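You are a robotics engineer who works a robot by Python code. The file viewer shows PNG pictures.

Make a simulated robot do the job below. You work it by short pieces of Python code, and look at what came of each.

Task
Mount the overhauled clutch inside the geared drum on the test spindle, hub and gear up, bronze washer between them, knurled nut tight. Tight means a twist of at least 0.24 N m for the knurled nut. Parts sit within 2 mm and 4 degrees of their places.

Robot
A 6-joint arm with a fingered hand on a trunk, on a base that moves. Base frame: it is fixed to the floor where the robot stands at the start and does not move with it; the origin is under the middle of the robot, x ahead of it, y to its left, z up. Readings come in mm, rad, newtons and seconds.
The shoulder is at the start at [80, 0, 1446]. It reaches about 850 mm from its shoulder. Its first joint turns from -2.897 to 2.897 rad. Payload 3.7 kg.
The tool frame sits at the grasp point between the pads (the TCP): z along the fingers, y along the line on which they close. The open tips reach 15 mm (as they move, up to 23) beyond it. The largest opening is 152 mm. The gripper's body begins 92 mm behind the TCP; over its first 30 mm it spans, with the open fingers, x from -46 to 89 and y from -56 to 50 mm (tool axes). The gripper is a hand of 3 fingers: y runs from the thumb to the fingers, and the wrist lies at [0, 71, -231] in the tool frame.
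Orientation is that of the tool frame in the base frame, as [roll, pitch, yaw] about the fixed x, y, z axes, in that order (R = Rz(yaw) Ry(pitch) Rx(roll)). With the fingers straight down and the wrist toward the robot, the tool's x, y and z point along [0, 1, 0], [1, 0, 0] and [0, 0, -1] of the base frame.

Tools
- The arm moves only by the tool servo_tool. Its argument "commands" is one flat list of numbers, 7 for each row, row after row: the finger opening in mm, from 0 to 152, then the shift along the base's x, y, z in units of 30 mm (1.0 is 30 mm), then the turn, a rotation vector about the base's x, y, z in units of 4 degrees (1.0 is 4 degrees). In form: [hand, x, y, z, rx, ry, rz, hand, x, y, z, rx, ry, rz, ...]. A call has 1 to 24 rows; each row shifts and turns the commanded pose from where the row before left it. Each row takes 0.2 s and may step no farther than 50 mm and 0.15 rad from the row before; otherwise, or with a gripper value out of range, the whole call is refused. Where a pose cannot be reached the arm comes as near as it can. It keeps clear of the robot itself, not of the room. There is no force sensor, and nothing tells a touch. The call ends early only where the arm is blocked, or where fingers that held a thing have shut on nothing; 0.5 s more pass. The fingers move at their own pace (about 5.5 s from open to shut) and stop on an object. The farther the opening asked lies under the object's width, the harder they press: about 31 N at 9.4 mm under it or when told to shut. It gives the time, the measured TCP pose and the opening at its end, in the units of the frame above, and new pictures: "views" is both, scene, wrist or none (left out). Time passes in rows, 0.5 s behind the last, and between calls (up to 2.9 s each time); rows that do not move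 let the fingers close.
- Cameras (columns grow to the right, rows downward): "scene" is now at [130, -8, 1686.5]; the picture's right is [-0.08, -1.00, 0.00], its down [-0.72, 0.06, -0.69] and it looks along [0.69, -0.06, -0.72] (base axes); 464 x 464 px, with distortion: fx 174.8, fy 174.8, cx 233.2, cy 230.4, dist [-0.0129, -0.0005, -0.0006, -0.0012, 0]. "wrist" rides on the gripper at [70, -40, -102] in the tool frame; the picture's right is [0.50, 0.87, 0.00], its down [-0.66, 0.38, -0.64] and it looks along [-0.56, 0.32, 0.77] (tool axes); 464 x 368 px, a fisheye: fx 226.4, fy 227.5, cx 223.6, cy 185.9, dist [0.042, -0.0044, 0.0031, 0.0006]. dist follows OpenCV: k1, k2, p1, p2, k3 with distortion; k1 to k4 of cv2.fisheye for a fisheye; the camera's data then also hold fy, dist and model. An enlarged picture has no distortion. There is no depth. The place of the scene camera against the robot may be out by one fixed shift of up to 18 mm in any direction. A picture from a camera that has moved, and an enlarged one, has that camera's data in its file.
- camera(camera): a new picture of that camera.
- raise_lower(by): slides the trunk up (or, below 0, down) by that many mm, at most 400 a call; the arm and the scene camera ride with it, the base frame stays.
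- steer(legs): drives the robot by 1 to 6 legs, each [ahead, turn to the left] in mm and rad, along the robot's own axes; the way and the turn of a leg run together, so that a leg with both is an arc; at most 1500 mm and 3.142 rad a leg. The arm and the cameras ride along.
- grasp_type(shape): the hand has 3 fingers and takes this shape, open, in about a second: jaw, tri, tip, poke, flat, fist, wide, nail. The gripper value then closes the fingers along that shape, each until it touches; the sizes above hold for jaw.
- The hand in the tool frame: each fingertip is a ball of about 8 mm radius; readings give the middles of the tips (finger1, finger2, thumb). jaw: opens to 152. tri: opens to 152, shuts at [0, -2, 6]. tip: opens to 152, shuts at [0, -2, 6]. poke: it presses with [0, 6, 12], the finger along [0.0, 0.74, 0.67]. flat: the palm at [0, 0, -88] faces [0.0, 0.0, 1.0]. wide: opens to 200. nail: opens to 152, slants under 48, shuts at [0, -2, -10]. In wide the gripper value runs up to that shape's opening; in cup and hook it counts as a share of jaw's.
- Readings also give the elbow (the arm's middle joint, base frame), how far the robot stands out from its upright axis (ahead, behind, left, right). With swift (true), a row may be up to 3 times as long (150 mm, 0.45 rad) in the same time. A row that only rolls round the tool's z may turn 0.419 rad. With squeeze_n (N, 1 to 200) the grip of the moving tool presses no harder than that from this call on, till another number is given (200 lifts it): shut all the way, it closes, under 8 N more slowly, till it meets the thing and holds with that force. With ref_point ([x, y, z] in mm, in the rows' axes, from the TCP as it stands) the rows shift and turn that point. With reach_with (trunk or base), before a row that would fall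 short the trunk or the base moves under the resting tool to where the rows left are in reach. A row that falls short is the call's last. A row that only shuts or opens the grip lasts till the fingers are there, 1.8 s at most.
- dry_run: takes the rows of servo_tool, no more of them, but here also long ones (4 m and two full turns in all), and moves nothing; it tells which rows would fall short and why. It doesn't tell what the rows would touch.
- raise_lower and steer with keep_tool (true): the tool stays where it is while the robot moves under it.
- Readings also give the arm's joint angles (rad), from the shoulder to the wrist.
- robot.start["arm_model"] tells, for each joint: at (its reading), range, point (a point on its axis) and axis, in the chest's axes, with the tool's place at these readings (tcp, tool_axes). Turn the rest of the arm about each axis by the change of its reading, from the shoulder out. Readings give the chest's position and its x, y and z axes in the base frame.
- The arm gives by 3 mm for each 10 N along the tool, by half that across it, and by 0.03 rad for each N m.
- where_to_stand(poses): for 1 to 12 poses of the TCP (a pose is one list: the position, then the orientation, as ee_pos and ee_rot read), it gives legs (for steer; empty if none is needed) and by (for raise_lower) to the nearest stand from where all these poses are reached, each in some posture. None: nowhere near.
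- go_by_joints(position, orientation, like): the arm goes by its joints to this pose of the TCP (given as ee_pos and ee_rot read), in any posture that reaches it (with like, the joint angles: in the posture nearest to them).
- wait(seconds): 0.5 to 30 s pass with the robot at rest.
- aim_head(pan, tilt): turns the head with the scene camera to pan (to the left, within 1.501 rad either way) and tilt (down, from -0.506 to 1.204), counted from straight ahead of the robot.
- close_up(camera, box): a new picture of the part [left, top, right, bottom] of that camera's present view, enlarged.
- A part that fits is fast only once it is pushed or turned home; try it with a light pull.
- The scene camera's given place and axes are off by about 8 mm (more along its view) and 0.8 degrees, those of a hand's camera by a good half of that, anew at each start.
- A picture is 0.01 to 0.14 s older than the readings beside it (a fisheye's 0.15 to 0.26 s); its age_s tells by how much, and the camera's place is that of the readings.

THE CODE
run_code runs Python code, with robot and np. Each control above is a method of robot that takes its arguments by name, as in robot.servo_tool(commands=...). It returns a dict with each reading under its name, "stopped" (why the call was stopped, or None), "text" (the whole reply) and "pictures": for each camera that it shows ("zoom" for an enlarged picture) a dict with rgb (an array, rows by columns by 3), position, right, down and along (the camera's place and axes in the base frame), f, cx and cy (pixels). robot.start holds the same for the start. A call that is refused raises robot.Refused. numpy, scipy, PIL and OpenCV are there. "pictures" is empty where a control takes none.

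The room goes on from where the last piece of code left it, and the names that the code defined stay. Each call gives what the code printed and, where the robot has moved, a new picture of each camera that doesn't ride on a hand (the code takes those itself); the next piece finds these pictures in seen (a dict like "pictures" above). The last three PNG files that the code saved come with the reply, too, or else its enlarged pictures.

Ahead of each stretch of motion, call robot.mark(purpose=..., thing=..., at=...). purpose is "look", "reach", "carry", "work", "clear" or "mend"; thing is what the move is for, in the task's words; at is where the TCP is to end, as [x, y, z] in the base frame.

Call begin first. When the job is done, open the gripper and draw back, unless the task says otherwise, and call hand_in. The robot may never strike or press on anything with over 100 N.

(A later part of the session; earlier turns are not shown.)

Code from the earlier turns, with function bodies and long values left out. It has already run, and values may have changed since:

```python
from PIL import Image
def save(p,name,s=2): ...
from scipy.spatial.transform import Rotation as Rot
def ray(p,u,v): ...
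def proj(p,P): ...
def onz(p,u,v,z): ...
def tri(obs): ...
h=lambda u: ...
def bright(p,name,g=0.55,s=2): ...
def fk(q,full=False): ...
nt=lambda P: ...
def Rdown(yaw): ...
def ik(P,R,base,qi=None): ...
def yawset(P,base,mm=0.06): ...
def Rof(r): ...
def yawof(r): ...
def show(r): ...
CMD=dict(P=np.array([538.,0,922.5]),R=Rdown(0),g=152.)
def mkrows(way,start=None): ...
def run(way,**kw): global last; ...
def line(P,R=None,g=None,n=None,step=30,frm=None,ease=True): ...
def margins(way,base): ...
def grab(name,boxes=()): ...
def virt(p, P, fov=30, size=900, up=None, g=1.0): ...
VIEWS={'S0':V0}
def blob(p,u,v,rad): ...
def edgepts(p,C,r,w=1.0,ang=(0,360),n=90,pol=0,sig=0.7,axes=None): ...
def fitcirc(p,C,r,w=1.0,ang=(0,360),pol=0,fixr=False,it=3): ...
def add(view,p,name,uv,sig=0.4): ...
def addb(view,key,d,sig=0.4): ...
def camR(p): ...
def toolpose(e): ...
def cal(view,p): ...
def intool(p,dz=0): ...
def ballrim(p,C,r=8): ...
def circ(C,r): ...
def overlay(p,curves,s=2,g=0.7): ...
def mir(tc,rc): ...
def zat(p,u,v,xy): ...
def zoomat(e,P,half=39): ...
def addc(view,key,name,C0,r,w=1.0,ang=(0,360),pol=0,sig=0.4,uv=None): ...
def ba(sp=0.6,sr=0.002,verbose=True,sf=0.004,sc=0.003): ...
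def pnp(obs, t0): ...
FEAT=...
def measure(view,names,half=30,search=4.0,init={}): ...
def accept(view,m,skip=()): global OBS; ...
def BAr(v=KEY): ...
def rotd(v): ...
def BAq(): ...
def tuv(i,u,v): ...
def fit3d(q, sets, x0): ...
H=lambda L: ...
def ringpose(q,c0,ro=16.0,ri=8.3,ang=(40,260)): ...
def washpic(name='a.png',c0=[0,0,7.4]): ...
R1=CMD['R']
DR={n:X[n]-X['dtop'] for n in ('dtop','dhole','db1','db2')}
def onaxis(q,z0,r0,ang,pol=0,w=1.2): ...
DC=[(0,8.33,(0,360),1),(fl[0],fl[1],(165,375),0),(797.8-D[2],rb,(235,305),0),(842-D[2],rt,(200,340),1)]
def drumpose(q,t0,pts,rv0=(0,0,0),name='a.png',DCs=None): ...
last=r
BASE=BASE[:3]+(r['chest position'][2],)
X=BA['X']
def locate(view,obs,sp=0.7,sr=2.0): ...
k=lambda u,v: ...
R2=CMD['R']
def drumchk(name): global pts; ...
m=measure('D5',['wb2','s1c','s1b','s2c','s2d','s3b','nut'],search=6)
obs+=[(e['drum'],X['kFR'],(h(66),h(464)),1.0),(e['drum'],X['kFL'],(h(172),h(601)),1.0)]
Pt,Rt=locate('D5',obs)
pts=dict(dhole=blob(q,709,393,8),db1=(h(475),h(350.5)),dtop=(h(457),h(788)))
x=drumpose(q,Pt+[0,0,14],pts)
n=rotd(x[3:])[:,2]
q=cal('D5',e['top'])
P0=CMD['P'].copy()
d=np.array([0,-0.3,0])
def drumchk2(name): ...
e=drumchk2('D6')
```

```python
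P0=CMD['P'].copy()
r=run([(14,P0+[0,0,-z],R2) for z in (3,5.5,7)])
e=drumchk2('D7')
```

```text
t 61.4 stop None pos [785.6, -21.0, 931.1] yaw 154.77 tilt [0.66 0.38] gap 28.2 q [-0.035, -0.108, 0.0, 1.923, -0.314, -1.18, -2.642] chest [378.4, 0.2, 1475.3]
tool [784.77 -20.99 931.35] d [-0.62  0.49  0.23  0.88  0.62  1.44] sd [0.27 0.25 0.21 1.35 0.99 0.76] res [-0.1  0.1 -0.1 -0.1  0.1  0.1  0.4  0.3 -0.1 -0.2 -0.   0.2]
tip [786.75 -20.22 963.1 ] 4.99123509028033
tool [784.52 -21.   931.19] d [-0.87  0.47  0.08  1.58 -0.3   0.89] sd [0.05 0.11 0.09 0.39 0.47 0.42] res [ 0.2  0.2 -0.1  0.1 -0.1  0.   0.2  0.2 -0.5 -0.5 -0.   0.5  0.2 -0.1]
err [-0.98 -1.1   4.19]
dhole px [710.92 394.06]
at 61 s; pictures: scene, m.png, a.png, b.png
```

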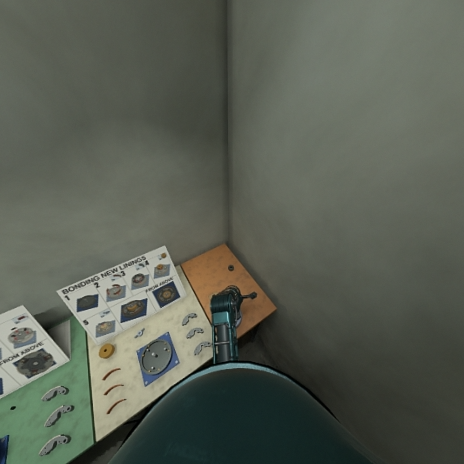

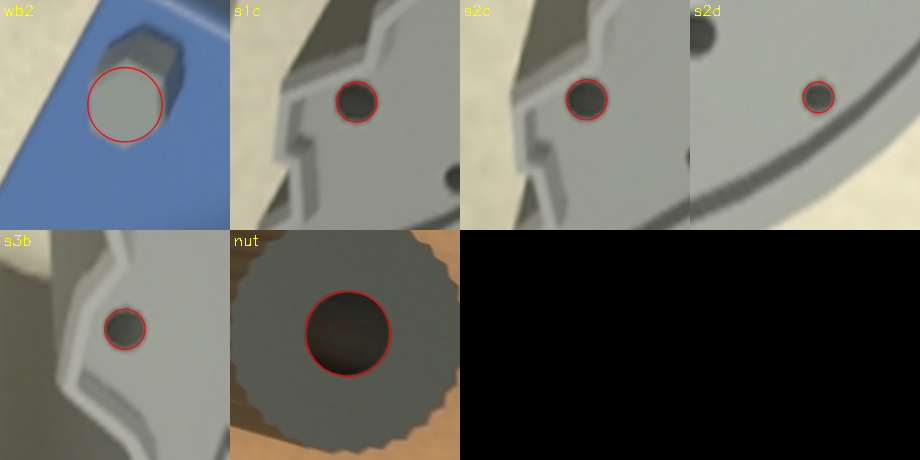

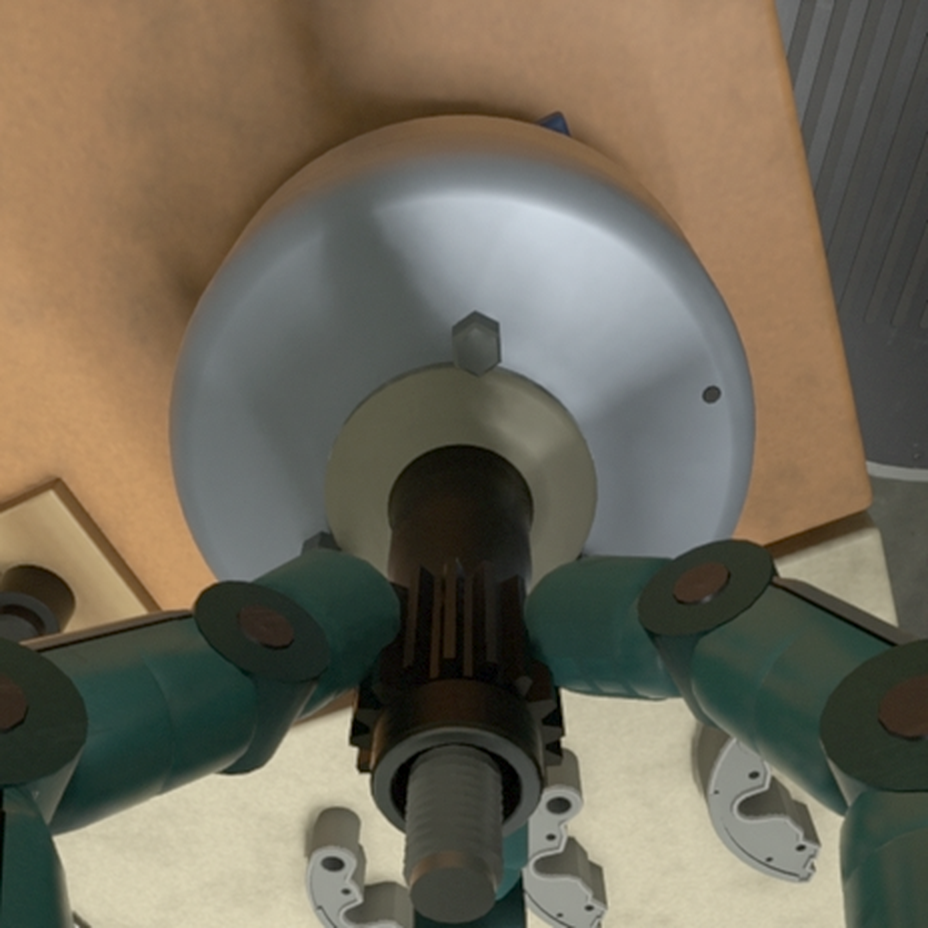

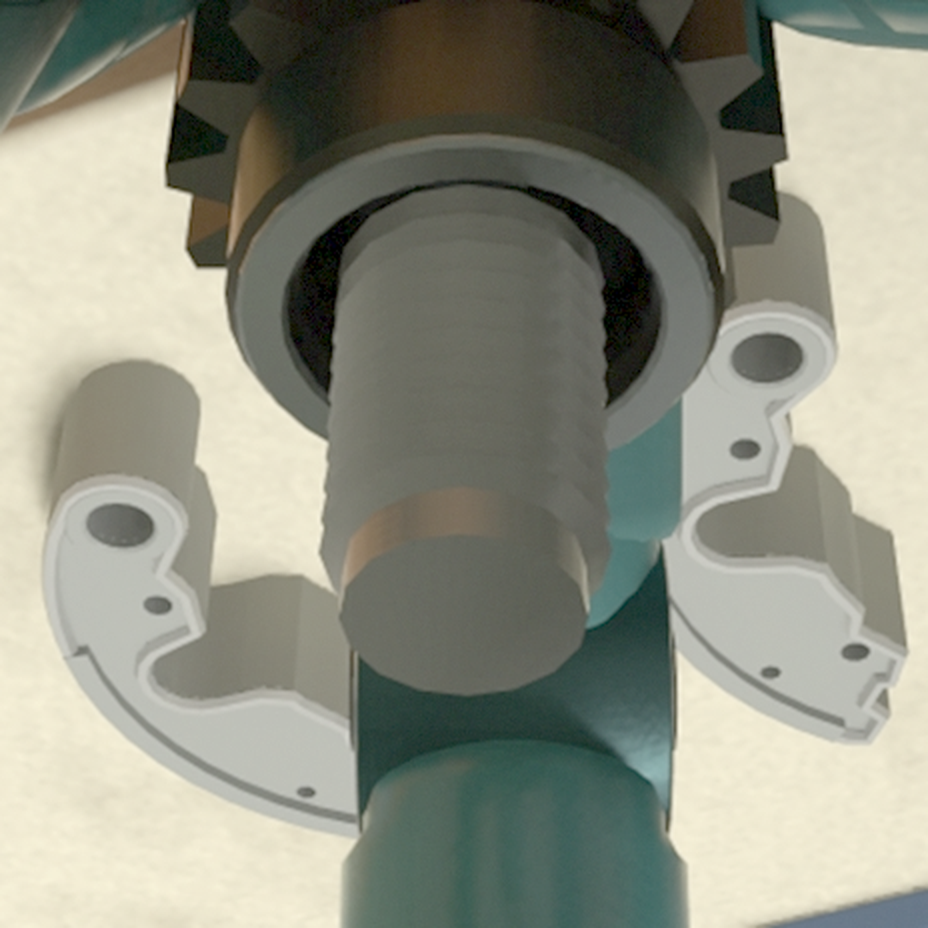

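```python
NUT=X['nut'].copy(); print(NUT)
for cz in (1240,1260,1280,1300): print(cz,[ (y,round(ik([NUT[0],NUT[1],815],Rdown(y),BASE[:3]+(cz,))[1],2)) for y in (150,155,160,165,170)])
def Rt_(y,al): return Rdown(y)@Rot.from_euler('x',al,degrees=True).as_matrix()
print(Rt_(0,8)@[0,71,-231],Rt_(0,-8)@[0,71,-231])
for al in (0,-5,-8,-12):
    for dist in (327,400,450,480,500,520):
        b=(786.4-80-dist,0,0,1478); ys=[y for y in range(-180,181,2) if ik([786.4,-20.4,968],Rt_(y,al),b)[1]>0.03]; out=[]
        for y in ys:
            if out and y-out[-1][1]==2: out[-1][1]=y
            else: out.append([y,y])
        print(al,dist,out)
print(last['text'])
```

```text
[1071.37  -46.85  813.47]
1240 [(150, np.float64(0.44)), (155, np.float64(0.33)), (160, np.float64(0.22)), (165, np.float64(0.1)), (170, np.float64(-0.01))]
1260 [(150, np.float64(0.47)), (155, np.float64(0.36)), (160, np.float64(0.24)), (165, np.float64(0.12)), (170, np.float64(-0.0))]
1280 [(150, np.float64(0.52)), (155, np.float64(0.39)), (160, np.float64(0.27)), (165, np.float64(0.14)), (170, np.float64(0.01))]
1300 [(150, np.float64(0.29)), (155, np.float64(0.4)), (160, np.float64(0.31)), (165, np.float64(0.17)), (170, np.float64(0.02))]
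[102.46   0.   218.87] [ 38.16   0.   238.63]
0 327 [[-174, -94], [86, 168]]
0 400 [[-174, -82], [76, 168]]
0 450 [[-174, -70], [64, 168]]
0 480 [[-174, -40], [36, 168]]
0 500 [[-174, -64], [60, 170]]
0 520 [[-174, -82], [78, 170]]
-5 327 [[-174, -92], [84, 166]]
-5 400 [[-174, -82], [76, 168]]
-5 450 [[-174, -68], [62, 168]]
-5 480 [[-174, -48], [42, 168]]
-5 500 [[-174, -40], [36, 168]]
-5 520 [[-174, -70], [66, 168]]
-8 327 [[-174, -92], [84, 166]]
-8 400 [[-172, -80], [74, 166]]
-8 450 [[-172, -66], [62, 168]]
-8 480 [[-172, -50], [44, 168]]
-8 500 [[-172, 168]]
-8 520 [[-174, -58], [54, 168]]
-12 327 [[-172, -90], [82, 166]]
-12 400 [[-172, -78], [72, 166]]
-12 450 [[-172, -64], [60, 168]]
-12 480 [[-172, -50], [44, 168]]
-12 500 [[-172, -28], [22, 168]]
-12 520 [[-172, 168]]
clock: 61.4
ee_pos: [785.6, -21.0, 931.1]
ee_rot: [-3.134, 0.011, -2.011]
finger_gap: 28.2
shape: jaw
fingertips: [[14.4, 8.9, 4.4], [-15.8, 9.8, 4.6], [0.5, -20.6, 5.1]]
joint angles: [-0.035, -0.108, 0.0, 1.923, -0.314, -1.18, -2.642]
elbow: [453.9, 1.3, 1131.2]
joints allow a turn about the tool's z of: [1.396, -0.175]
trunk travel left (down, up): [-835.0, 5.0]
robot x, y, heading: [375.5, -1.6, -0.007]
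stands out: [471.0, 268.0, 304.0, 304.0]
chest position: [378.4, 0.2, 1475.3]
chest axes: [[1.0, -0.0033, 0.0003], [0.0033, 1.0, -0.0004], [-0.0003, 0.0004, 1.0]]
head pan, tilt: [-0.08, 0.805]
at 61 s; pictures: none, as the robot has not moved
```

```python
P0=CMD['P'].copy()
robot.mark(purpose='clear',thing='geared drum',at=[785.5,-20,1000])
way1=[(14,P0+[0,0,3.5],R2),(50,P0+[0,0,3.5],R2)]+[(50,np.r_[P0[:2],z],R1) for z in (940,962,988)]
Hov=np.array([NUT[0]-0.8,NUT[1]+1.2,1043]); way2=[]
for a,z in [(0.04,1010),(0.14,1025),(0.28,1035),(0.43,1040),(0.58,1043),(0.73,1043),(0.86,1043),(0.95,1043),(1,1043)]:
    way2.append((50,np.r_[P0[:2]+a*(Hov-P0)[:2],z],R1))
print(margins(way1+way2,BASE)); d=robot.dry_run(commands=mkrows(way1+way2)); print(d['text'])
assert 'every row is in reach' in d['text']
r=run(way1)
e=grab('D8'); VIEWS['D8']=e; e['drum']=zoomat(e,[786.4,-20.4,900],85); bright(e['drum'],'c.png',g=0.7)
m8=measure('D8',['wb2','s1c','s2c','s2d','s3b','nut'],search=6)
assert r['finger_gap']>45 and not r['stopped']
robot.mark(purpose='reach',thing='knurled nut',at=[NUT[0],NUT[1],816.5])
r=run(way2)
r=robot.raise_lower(by=-195); last=r; show(r); CMD['P']=CMD['P']+[0,0,-195]; BASE=BASE[:3]+(r['chest position'][2],)
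e=grab('N1'); VIEWS['N1']=e; save(e['w'],'a.png')
e['nut']=zoomat(e,NUT,55); bright(e['nut'],'b.png',g=0.7)
bright(VIEWS['D8']['drum'],'c.png',g=0.7)
```

```text
[0.36 0.36 0.35 0.32 0.29 0.26 0.24 0.23 0.23 0.24 0.27 0.29 0.32 0.34]
every row is in reach
fingertips at the last pose, as now bent (base frame): [[1056.0, -56.0, 1038.0], [1068.0, -28.0, 1037.0], [1090.0, -55.0, 1037.0]]
t 64.3 stop None pos [784.3, -20.0, 987.0] yaw 154.84 tilt [-0.06 -0.04] gap 49.5 q [-0.044, -0.063, 0.0, 2.096, -0.307, -1.405, -2.709] chest [378.2, 0.3, 1475.0]
t 66.4 stop None pos [1071.3, -47.5, 1043.8] yaw 154.72 tilt [-0.34  0.03] gap 49.1 q [0.026, 0.883, 0.0, 0.78, -0.304, -1.033, -2.66] chest [378.6, 0.2, 1475.0]
t 69.2 stop None pos [1070.8, -46.0, 848.5] yaw 154.84 tilt [-0.18 -0.04] gap 49.1 q [0.024, 0.878, 0.0, 0.789, -0.304, -1.035, -2.66] chest [378.3, 0.3, 1279.6]
at 69 s; pictures: scene, a.png, b.png, c.png
```

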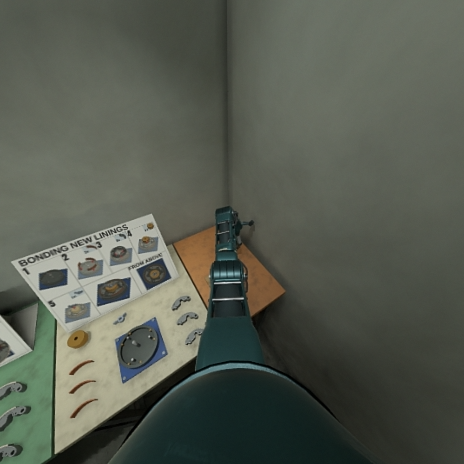

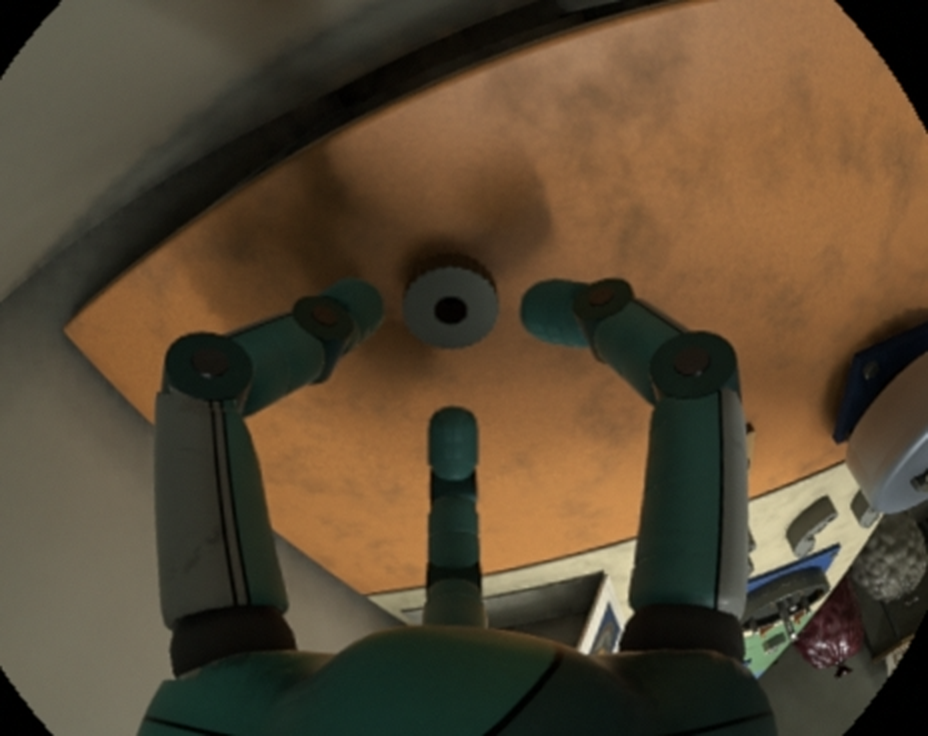

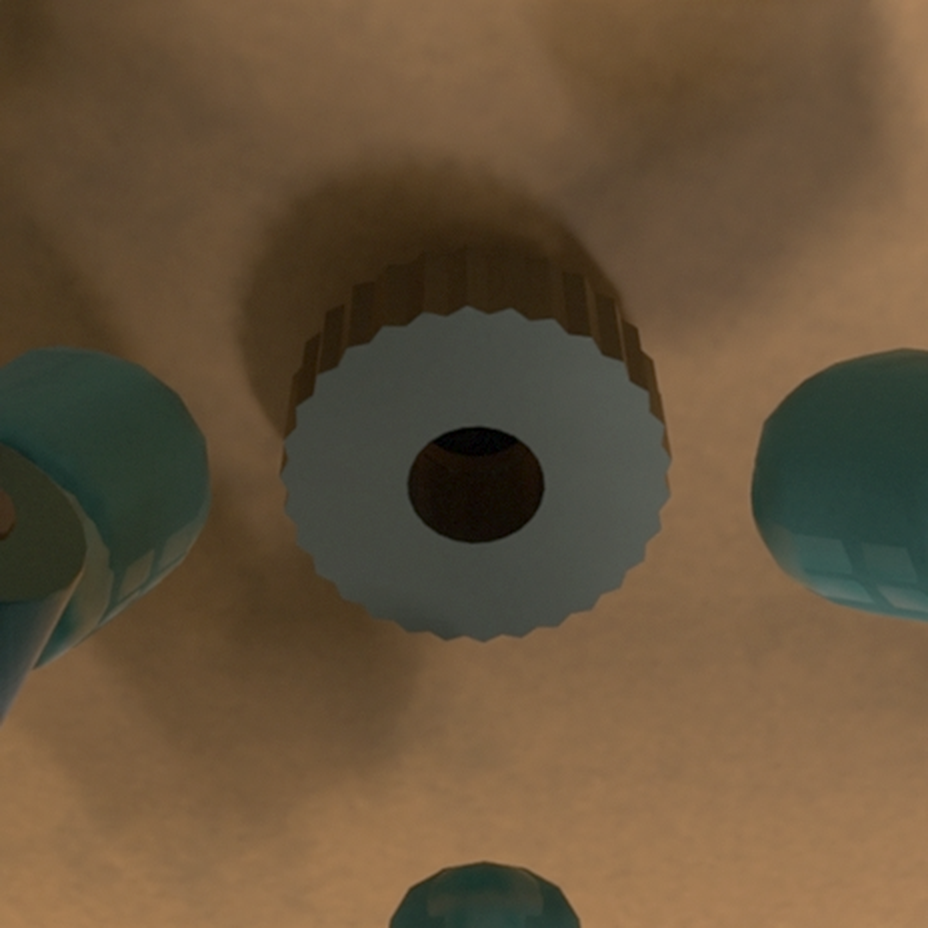

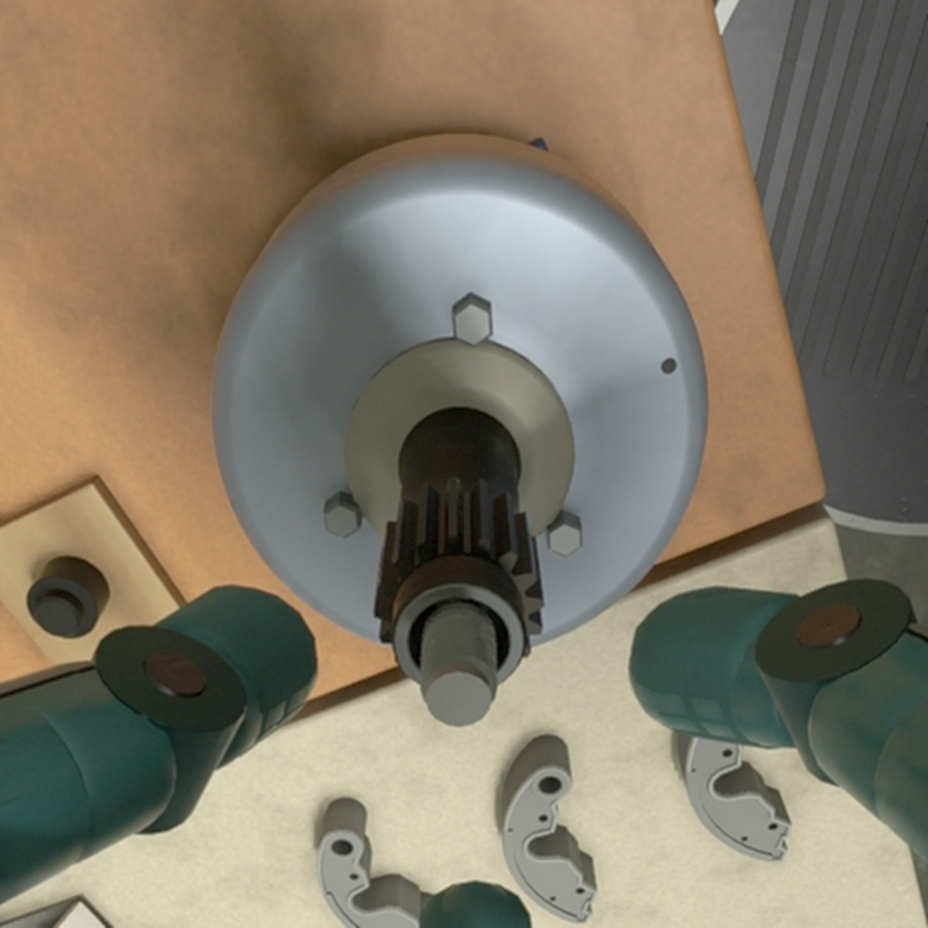

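```python
P8,R8=locate('D8',[(m8[n][0],X[n],m8[n][1],0.7) for n in m8]+[(VIEWS['D8']['drum'],X['top'],(h(459),h(698)),0.7)])
q=cal('D8',VIEWS['D8']['drum']); xs=drumpose(q,[786.4,-20.4,946],dict(dhole=blob(q,668,366,7),db1=(h(472),h(326)),db2=(h(565),h(540)),db3=(h(342),h(520)),dtop=(h(460),h(642))),name='b.png'); print(P8-[785.5,-19.9,988])
m=measure('N1',['nut','s2b','s2c','s2d','wb2'],search=9)
Pn,Rn=locate('N1',[(m['nut'][0],X['nut'],m['nut'][1],0.7)])
q=cal('N1',e['nut']); print(fitcirc(q,NUT,6.3,0.8,pol=1))
for v in ('B2','W5','C3'):
    p=VIEWS[v].get('nut') or VIEWS[v]['f_nut']; print(v,fitcirc(cal(v,p),NUT,6.3,0.8))
for u,v in [(468,306),(512,307),(281,474),(671,459),(484,643)]: print(np.linalg.norm(onz(q,h(u),h(v),NUT[2])-NUT))
A=onz(q,h(424),h(311),NUT[2]); print('bottom',zat(q,h(424),h(252),A))
print('rot err',np.degrees(Rot.from_matrix(Rn@Rdown(155).T).as_rotvec()),Pn-CMD['P'])
```

```text
tool [784.   -20.27 988.02] d [-0.58  0.36  0.37  0.3   0.3  -0.22] sd [0.19 0.2  0.18 0.84 0.76 0.58] res [ 0.5  0.1 -0.  -0.1 -0.5 -0.2 -0.2 -0.   0.2  0.3  0.1 -0.2  0.3  0.3]
drum top [786.6 -19.9 945.7] rot [-0.05 -0.01  1.22] res 0.059318898921404184 [ 0.37 -2.48 -2.21 -0.15]
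[-1.5  -0.37  0.02]
tool [1070.68  -46.8   848.27] d [ 0.43 -0.22 -0.16 -0.06 -0.12 -0.  ] sd [0.1  0.38 0.6  1.99 1.99 2.  ] res [-0.1 -0. ]
(array([1071.42,  -46.89,  813.47]), np.float64(6.260357176289903), 0.02344447809662853, 90)
B2 (array([1071.37,  -46.81,  813.47]), np.float64(6.294103682231199), 0.03866692676424055, 90)
W5 (array([1071.41,  -46.84,  813.47]), np.float64(6.249123490311989), 0.09540991851059255, 90)
C3 (array([1071.31,  -46.87,  813.47]), np.float64(6.2851576818826755), 0.04614508818655194, 90)
17.98049033717297
18.115049305685904
17.815600286206006
17.866609553818318
17.980663565293863
bottom [1077.42  -63.95  801.94]
rot err [ 0.    0.06 -0.17] [ 0.11 -1.14  0.27]
at 69 s; pictures: b.png, m.png
```

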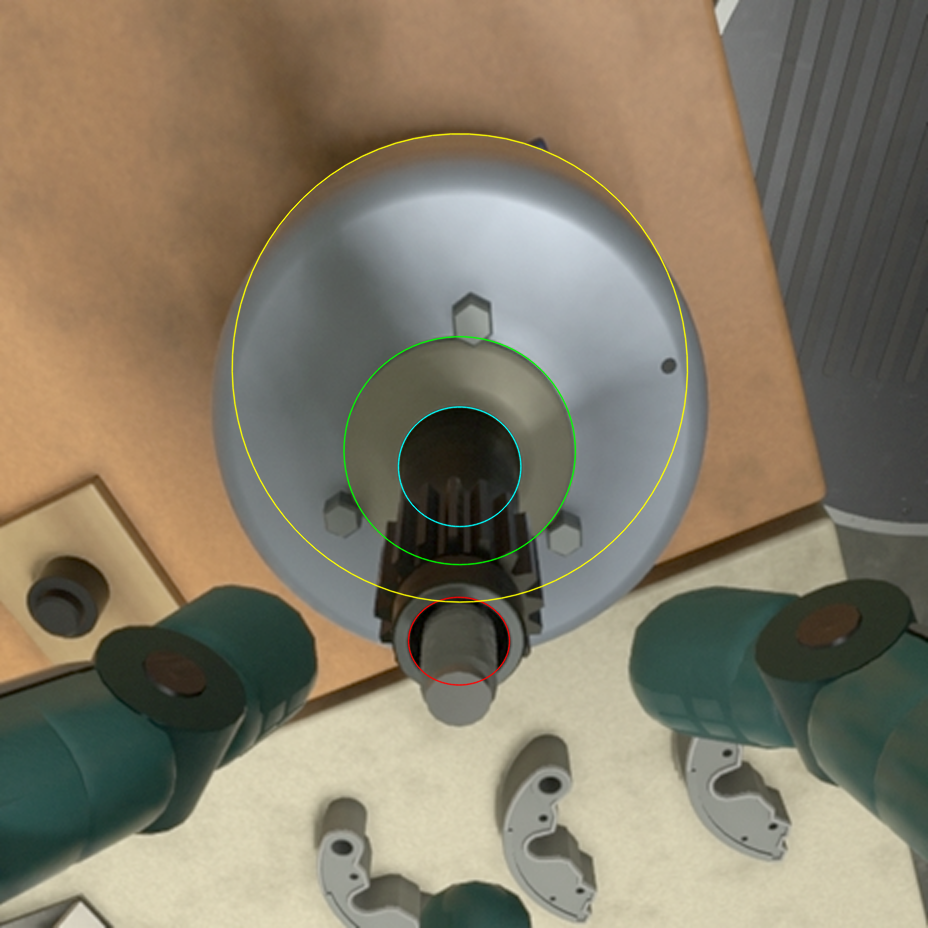

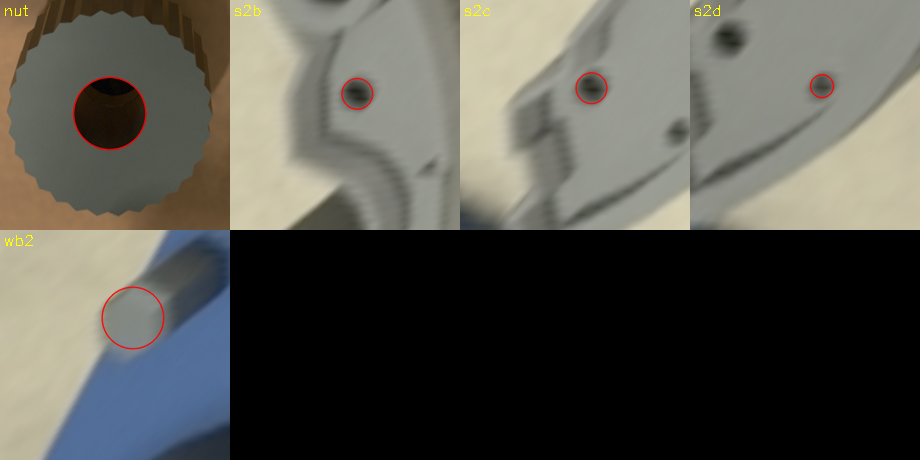

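```python
Pn,Rn=locate('N1',[(m[n][0],X[n],m[n][1],0.7) for n in m])
P0=CMD['P'].copy(); d=(NUT-Pn)*[1,1,0]; tot=Pn[2]-817.8; print(d,tot)
r=run([(50,P0+d+[0,0,-z],R1) for z in (9,20,tot-3,tot)],squeeze_n=8)
def nutpic(c0,name='a.png',draw=True):
    z=robot.close_up(camera='wrist',box=[168,118,288,238])['pictures']['zoom']; q=intool(z); c=np.array(c0,float); o=q['position']
    for i in range(3):
        c,rr,rs,n=fitcirc(q,c,6.27,2.0 if i==0 else 0.6); c=o+(c-o)*6.27/rr
    print('nut top in tool',c,rs,n)
    if draw: Image.fromarray(overlay(q,[circ(c,18),circ(c,6.27)],g=0.6)).save(name)
    return z,c
z,c=nutpic([0,0,3.5])
```

```text
tool [1070.72  -47.01  848.58] d [ 0.47 -0.44  0.15  0.65  0.64 -1.27] sd [0.08 0.28 0.45 1.78 1.32 0.62] res [-0.1 -0.1  0.1 -0.3  0.3  0.1  0.5  0.2 -1.1  0.3]
[ 0.65  0.16 -0.  ] 30.78128496613897
t 70.2 stop None pos [1070.5, -47.4, 817.0] yaw 154.84 tilt [-0.18 -0.04] gap 49.1 q [0.024, 0.899, 0.0, 0.625, -0.335, -0.899, -2.606] chest [378.5, 0.3, 1279.7]
nut top in tool [-0.58 -1.09  4.61] 0.027334126532357672 90
at 70 s; pictures: scene, a.png
```

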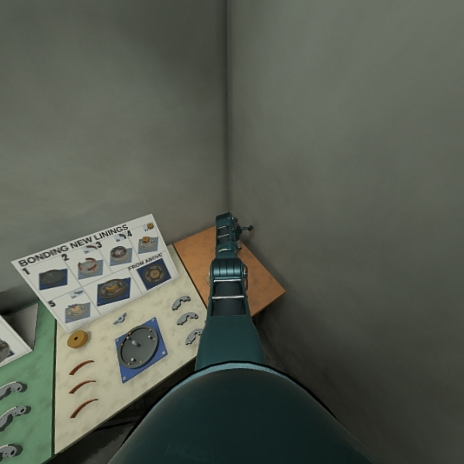

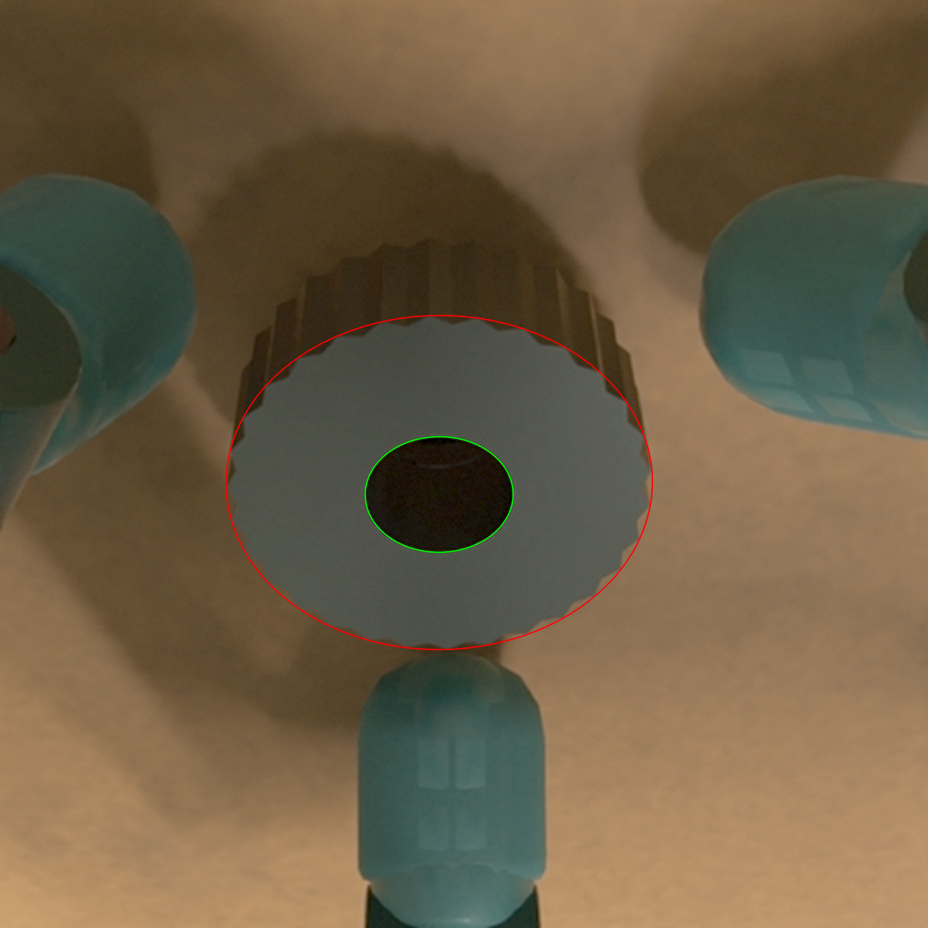

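```python
G=CMD['P']+[1.0,0.1,-1.2]
r=run([(46,G,R1),(26,G,R1),(26,G,R1)],squeeze_n=8); print(r['fingertips'])
assert 31<r['finger_gap']<38
robot.mark(purpose='carry',thing='knurled nut',at=[786.4,-20.4,975])
r=run([(26,G+[0,0,z],R1) for z in (5,14,24)]); print(r['fingertips'])
z,c=nutpic([0,0,3.5])
```

```text
t 71.6 stop None pos [1071.4, -46.0, 815.8] yaw 154.84 tilt [-0.18 -0.04] gap 34.0 q [0.023, 0.909, 0.0, 0.599, -0.34, -0.885, -2.597] chest [378.4, 0.3, 1279.7]
[[20.5, 12.5, 6.0], [-20.3, 11.9, 5.3], [0.3, -24.1, 5.2]]
t 72.7 stop None pos [1070.5, -44.8, 839.2] yaw 154.84 tilt [-0.18 -0.04] gap 32.6 q [0.023, 0.881, 0.0, 0.749, -0.314, -0.998, -2.644] chest [378.5, 0.3, 1279.7]
[[20.4, 11.4, 5.6], [-20.0, 12.0, 6.1], [-0.7, -23.9, 6.4]]
nut top in tool [ 0.24 -0.27  2.8 ] 0.021130783771801553 89
at 73 s; pictures: scene, a.png
```

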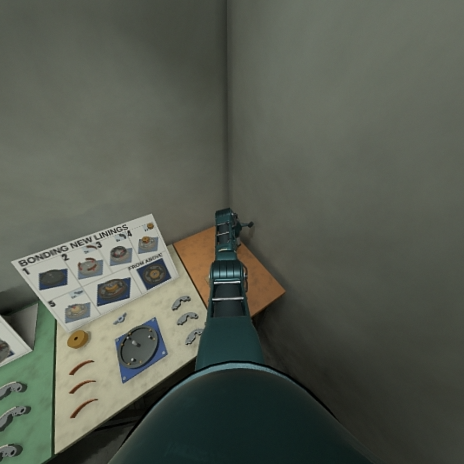

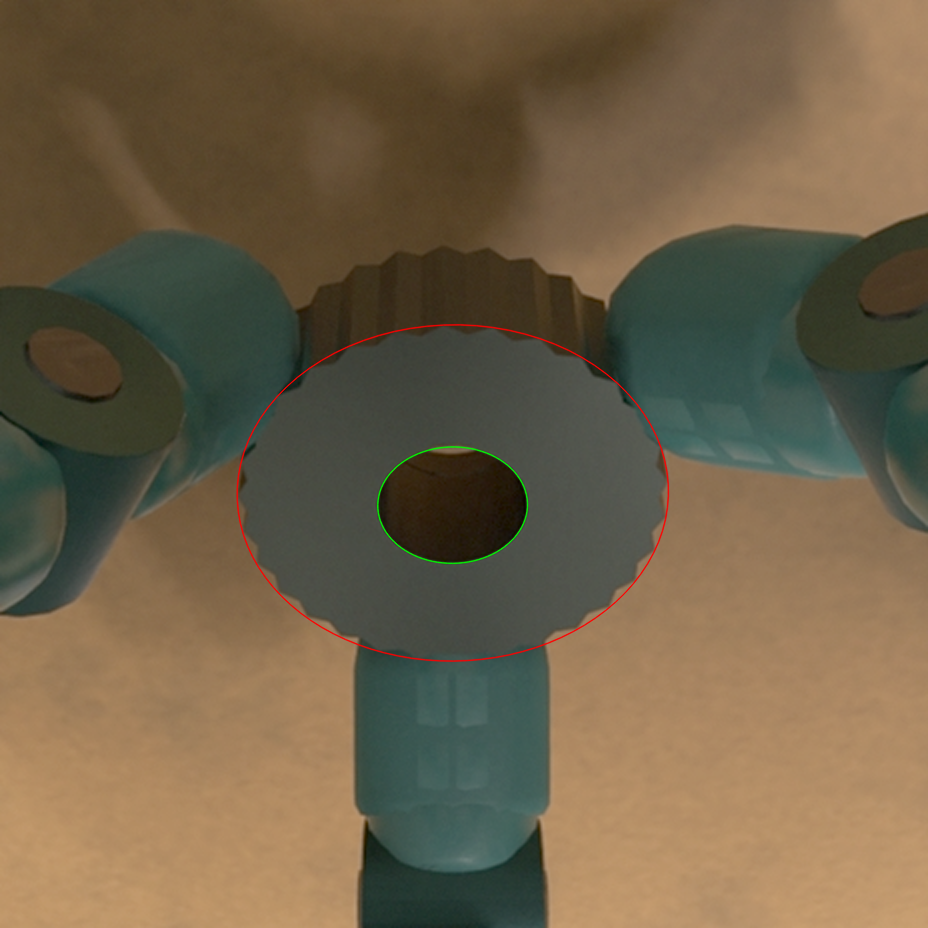

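```python
r=robot.raise_lower(by=197); last=r; show(r); CMD['P']=CMD['P']+[0,0,197]; BASE=BASE[:3]+(r['chest position'][2],)
RCOR=R1@Rdown(155).T; print(np.degrees(Rot.from_matrix(RCOR).as_rotvec()))
RY=lambda y: RCOR@Rdown(y)
P0=CMD['P'].copy(); Hov=np.array([786.3,-19.6,989.5]); way=[]
for a,z in [(0.04,1036),(0.14,1034),(0.28,1030),(0.43,1025),(0.58,1020),(0.73,1014),(0.86,1008),(0.95,1002),(1,995),(1,989.5)]:
    way.append((26,np.r_[P0[:2]+a*(Hov-P0)[:2],z],RY(155+7*a)))
print(margins(way,BASE)); d=robot.dry_run(commands=mkrows(way)); print(d['text'])
assert 'every row is in reach' in d['text'] and r['finger_gap']>30
r=run(way)
e=grab('N2'); VIEWS['N2']=e
e['nut'],c=nutpic(c)
MK=['wb2','s1c','s2c','s2d','s3b','wpin']
m=measure('N2',MK,search=6); save(e['w'],'b.png')
```

```text
t 75.8 stop None pos [1071.2, -45.5, 1035.4] yaw 154.84 tilt [-0.18 -0.04] gap 32.6 q [0.023, 0.885, 0.0, 0.742, -0.314, -0.995, -2.642] chest [379.7, -1.3, 1475.2]
[ 0.28  0.26 -0.31]
[0.33 0.28 0.24 0.21 0.18 0.16 0.15 0.15 0.15 0.16]
every row is in reach
fingertips at the last pose, as now bent (base frame): [[768.0, -35.0, 983.0], [780.0, 3.0, 984.0], [808.0, -27.0, 983.0]]
t 78.2 stop None pos [783.2, -18.8, 991.2] yaw 161.77 tilt [-0.19 -0.12] gap 32.8 q [-0.021, -0.077, 0.0, 2.117, -0.22, -1.377, -2.838] chest [379.6, -1.3, 1475.3]
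nut top in tool [ 0.09 -0.23  3.06] 0.031795761045243065 90
at 78 s; pictures: scene, a.png, m.png, b.png
```

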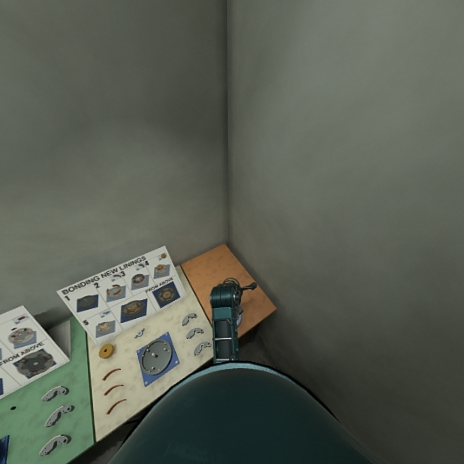

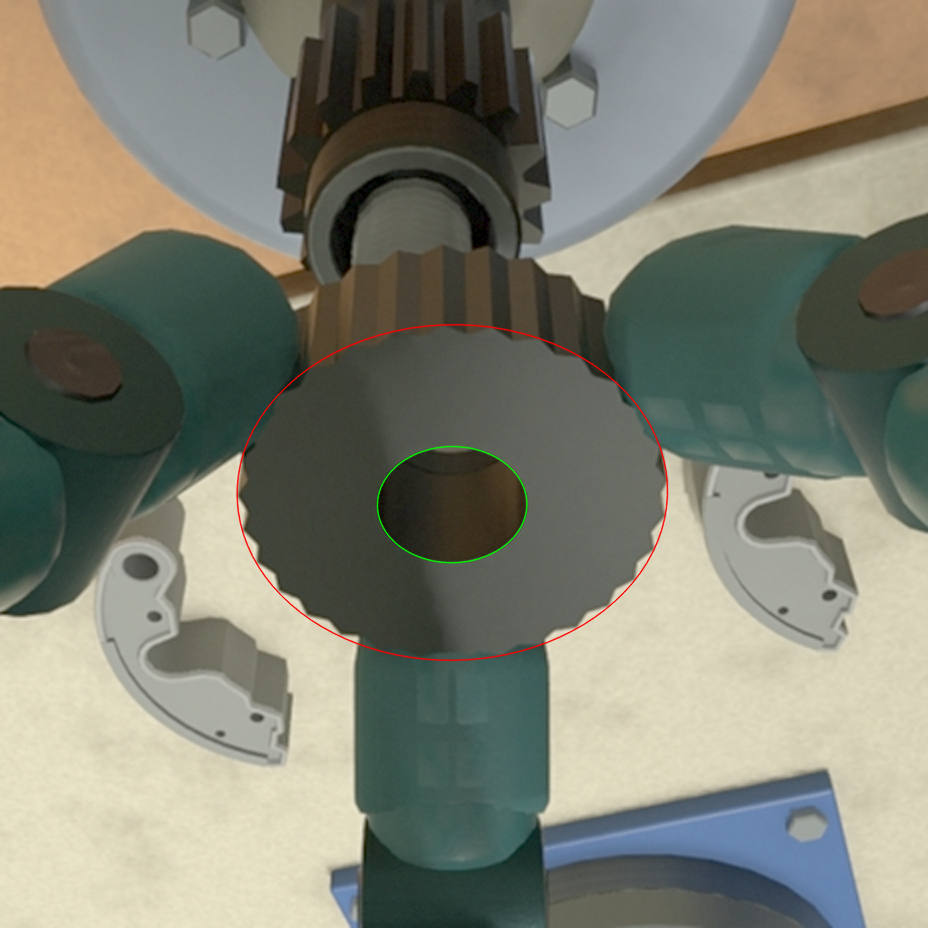

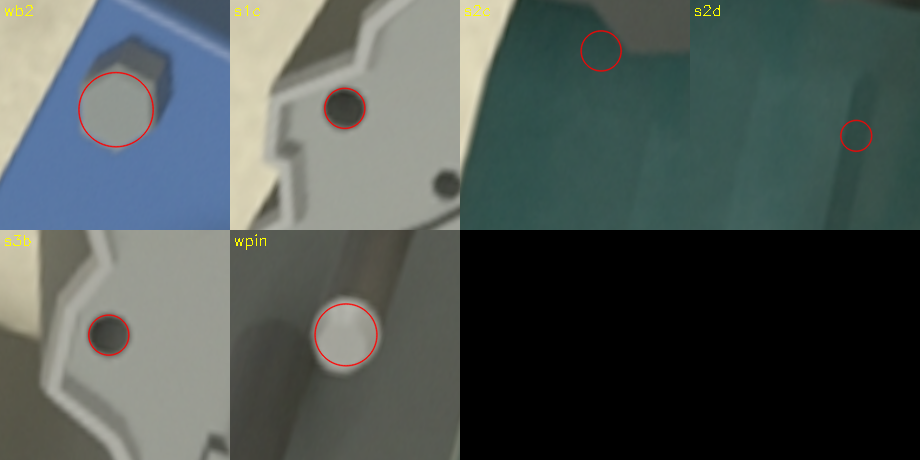

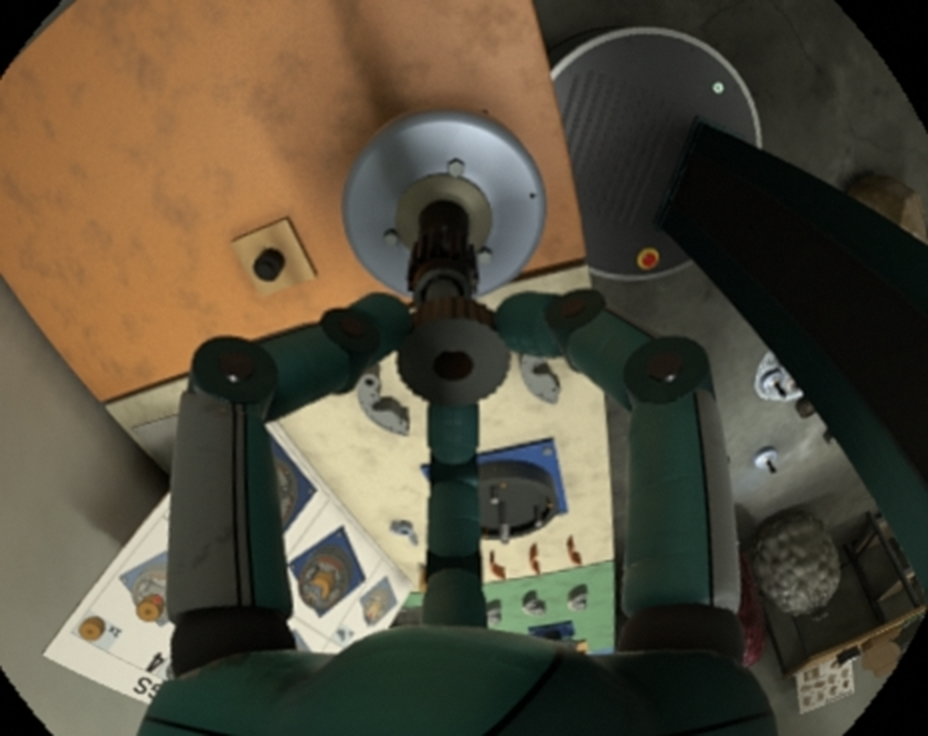

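```python
q8=cal('D8',VIEWS['D8']['drum']); Rs=rotd(xs[3:])
for n,k_,uv in (('Dh','dhole',blob(q8,668,366,7)),('Db1','db1',(h(472),h(325))),('Db2','db2',(h(565),h(539))),('Db3','db3',(h(341),h(520)))):
    X[n]=onz(q8,*uv,(xs[:3]+Rs@DR[k_])[2]); FEAT[n]=('h',1.5) if n=='Dh' else ('b',3.9)
DT,rDT,_,_=fitcirc(q8,xs[:3],8.33,0.7,ang=(160,380),pol=1); print(DT,rDT)
m=measure('N2',['wb2','s1c','s3b','s3c','s3d','Dh','Db1','Db2','Db3'],search=5)
obs=[(m[n][0],X[n],m[n][1],1.5 if n[:2]=='Db' else 0.7) for n in m]
locate('N2',obs); q=cal('N2',e['nut']); C,rr,_,_=fitcirc(q,DT,8.33,0.9,ang=(160,380),pol=1); print(C,rr)
Pn,Rn=locate('N2',obs+[(e['nut'],DT,proj(q,C)[0],0.4)])
print('nut bottom',Pn+Rn@(c+[0,0,16]),'spindle',X['top'],'rot err',np.degrees(Rot.from_matrix(Rn@Rdown(162).T).as_rotvec()),Pn-CMD['P'])
```

```text
[786.59 -19.69 945.7 ] 8.48456841186457
tool [782.67 -19.44 990.1 ] d [-0.04 -0.43 -0.33  1.69 -0.47 -0.41] sd [0.18 0.13 0.35 1.06 1.02 0.54] res [ 0.5 -0.6  0.4  0.2 -0.7 -0.2 -0.3  0.3  0.3  0.6 -1.3  0.8  3.7 -0.7
 -0.4 -0.5  0.6 -1.3]
[786.52 -20.03 945.7 ] 8.478995264619924
tool [782.77 -19.33 990.5 ] d [ 0.06 -0.32  0.07  0.3  -0.38 -0.15] sd [0.1  0.11 0.23 0.57 0.75 0.5 ] res [ 0.2 -0.4  0.1  0.1 -0.4 -0.2 -0.2  0.3  0.4  0.7 -1.3  0.4  4.  -0.9
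 -0.2 -1.   1.1 -1.7 -0.2  0.6]
nut bottom [782.9  -19.52 971.44] spindle [786.47 -20.44 963.1 ] rot err [-0.11  0.17 -0.31] [-3.53  0.27  1.  ]
at 78 s; pictures: m.png
```

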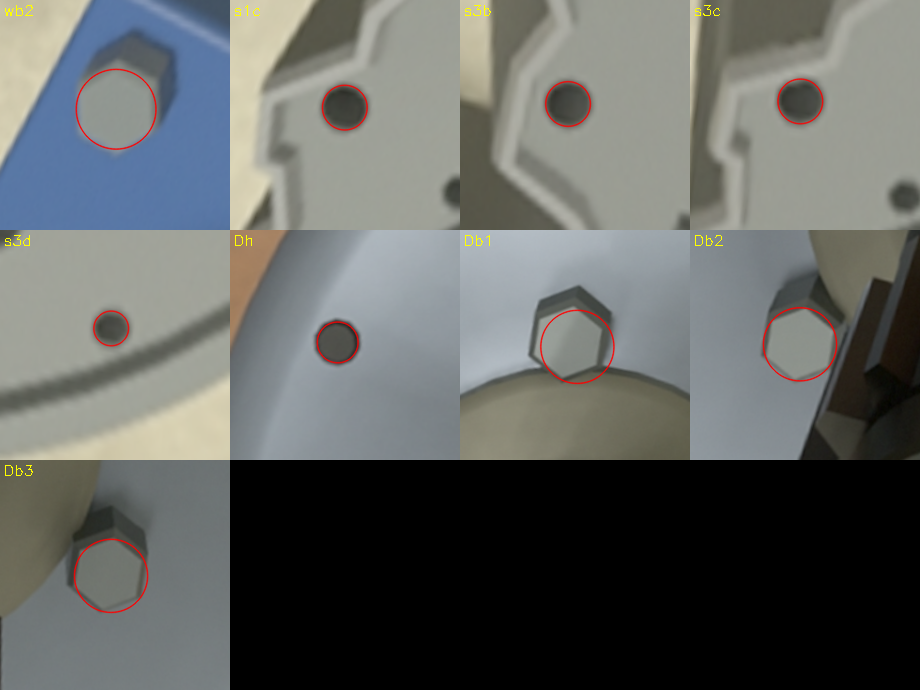

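```python
P0=CMD['P'].copy(); d=np.array([3.2,-0.8,0])
r=run([(26,P0+0.8*d+[0,0,-3],RY(162)),(26,P0+d+[0,0,-5.5],RY(162))])
def nutchk(name,marks=('wb2','s1c','s3b','s3c','s3d','Dh','Db2','Db3'),ring=True,yaw=162):
    global c,e
    e=grab(name); VIEWS[name]=e; e['nut'],c=nutpic(c)
    m=measure(name,list(marks),search=5)
    obs=[(m[n][0],X[n],m[n][1],1.5 if n[:2]=='Db' else 0.7) for n in m]
    Pn,Rn=locate(name,obs)
    if ring:
        q=cal(name,e['nut']); C,rr,_,_=fitcirc(q,DT,rDT,0.9,ang=(190,350),pol=1,fixr=True); print(C,rr)
        Pn,Rn=locate(name,obs+[(e['nut'],DT,proj(q,C)[0],0.4)])
    print('nut top',Pn+Rn@c,'bottom',Pn+Rn@(c+[0,0,16]),'spindle',X['top'],'rot err',np.degrees(Rot.from_matrix(Rn@Rdown(yaw).T).as_rotvec()),'err',Pn-CMD['P'])
    return Pn,Rn
Pn,Rn=nutchk('N3')
```

```text
t 79.1 stop None pos [788.9, -21.1, 984.0] yaw 161.77 tilt [-0.19 -0.12] gap 32.8 q [-0.016, -0.066, 0.0, 2.084, -0.218, -1.356, -2.836] chest [379.3, -1.3, 1475.3]
nut top in tool [ 0.43 -0.47  2.67] 0.029943068567704234 90
tool [788.64 -20.28 984.27] d [0.59 0.39 0.13 0.23 1.43 0.15] sd [0.19 0.13 0.34 1.04 1.02 0.54] res [-0.4 -0.  -0.1  0.4  1.  -0.1  0.2  0.2 -0.1 -0.2  0.3  0.4 -0.  -0.7
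 -2.5 -0.5]
[786.79 -19.64 945.7 ] 8.48456841186457
tool [788.44 -20.29 984.19] d [ 0.39  0.38  0.05  0.57  0.58 -0.04] sd [0.1  0.11 0.22 0.54 0.75 0.49] res [-0.1  0.3  0.1  0.6  0.8 -0.3  0.2  0.1 -0.2 -0.4 -0.3  0.3 -0.4 -0.7
 -2.9 -0.6  0.6  0.1]
nut top [788.75 -20.85 981.52] bottom [788.7  -20.87 965.52] spindle [786.47 -20.44 963.1 ] rot err [-0.04  0.18 -0.28] err [-1.06  0.11  0.19]
at 79 s; pictures: scene, a.png, m.png
```

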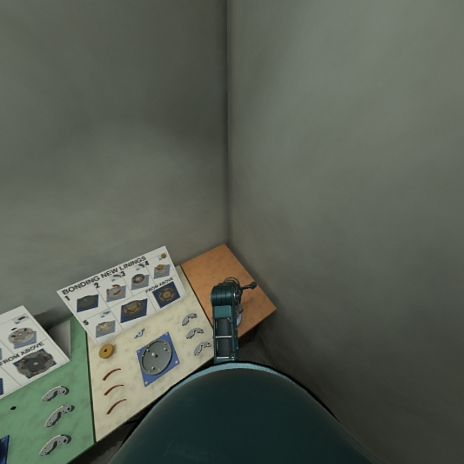

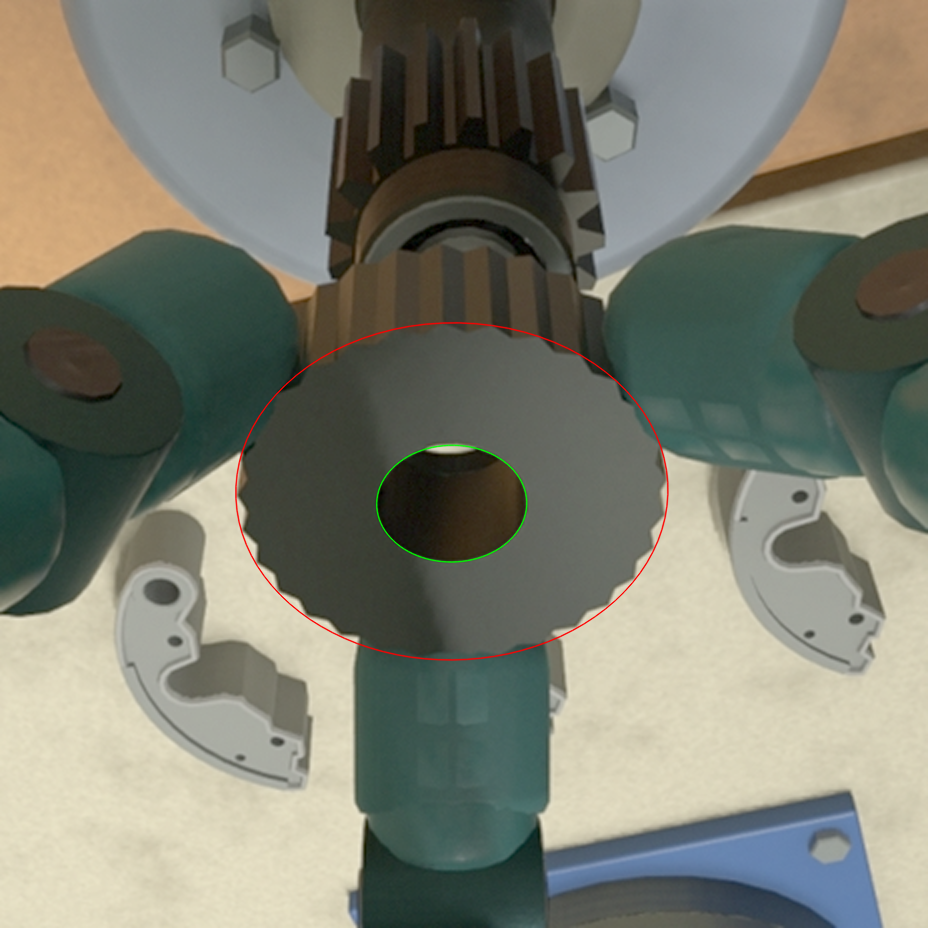

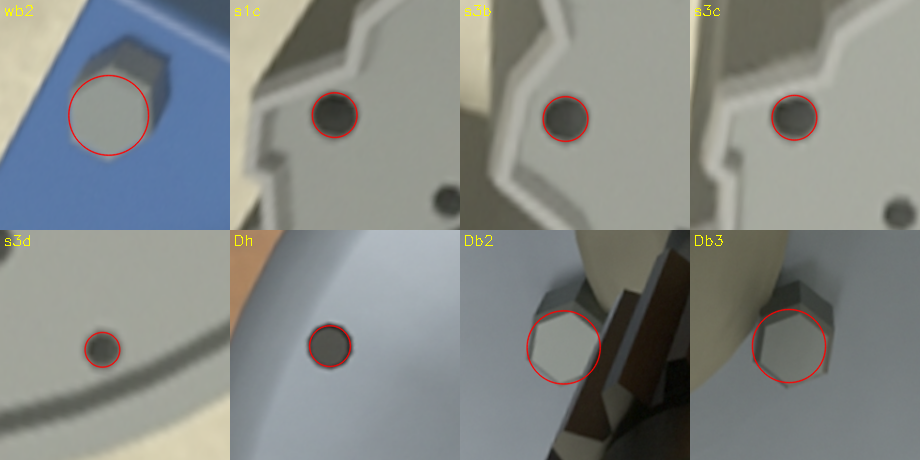

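```python
P0=CMD['P'].copy(); d=np.array([-1.9,0.25,0])
r=run([(26,P0+0.6*d+[0,0,-0.8],RY(162)),(26,P0+d+[0,0,-1.8],RY(162))])
Pn,Rn=nutchk('N4',ring=False)
```

```text
t 80.0 stop None pos [787.8, -19.4, 982.3] yaw 161.77 tilt [-0.19 -0.12] gap 32.3 q [-0.017, -0.073, 0.0, 2.084, -0.22, -1.347, -2.834] chest [379.4, -1.3, 1475.3]
nut top in tool [ 0.56 -0.45  2.69] 0.023108907967848147 90
tool [786.5  -20.05 982.64] d [-0.7  -0.17  0.18 -0.29  0.21 -0.2 ] sd [0.17 0.13 0.32 1.01 0.99 0.52] res [-0.1 -0.3  0.2  0.1  0.  -0.2  0.1  0.4 -0.2  0.   0.3  0.5  0.1 -1.5
 -0.4  0.3]
nut top [786.74 -20.73 979.94] bottom [786.68 -20.75 963.94] spindle [786.47 -20.44 963.1 ] rot err [-0.09  0.23 -0.3 ] err [-1.1   0.1   0.44]
at 80 s; pictures: scene, a.png, m.png
```

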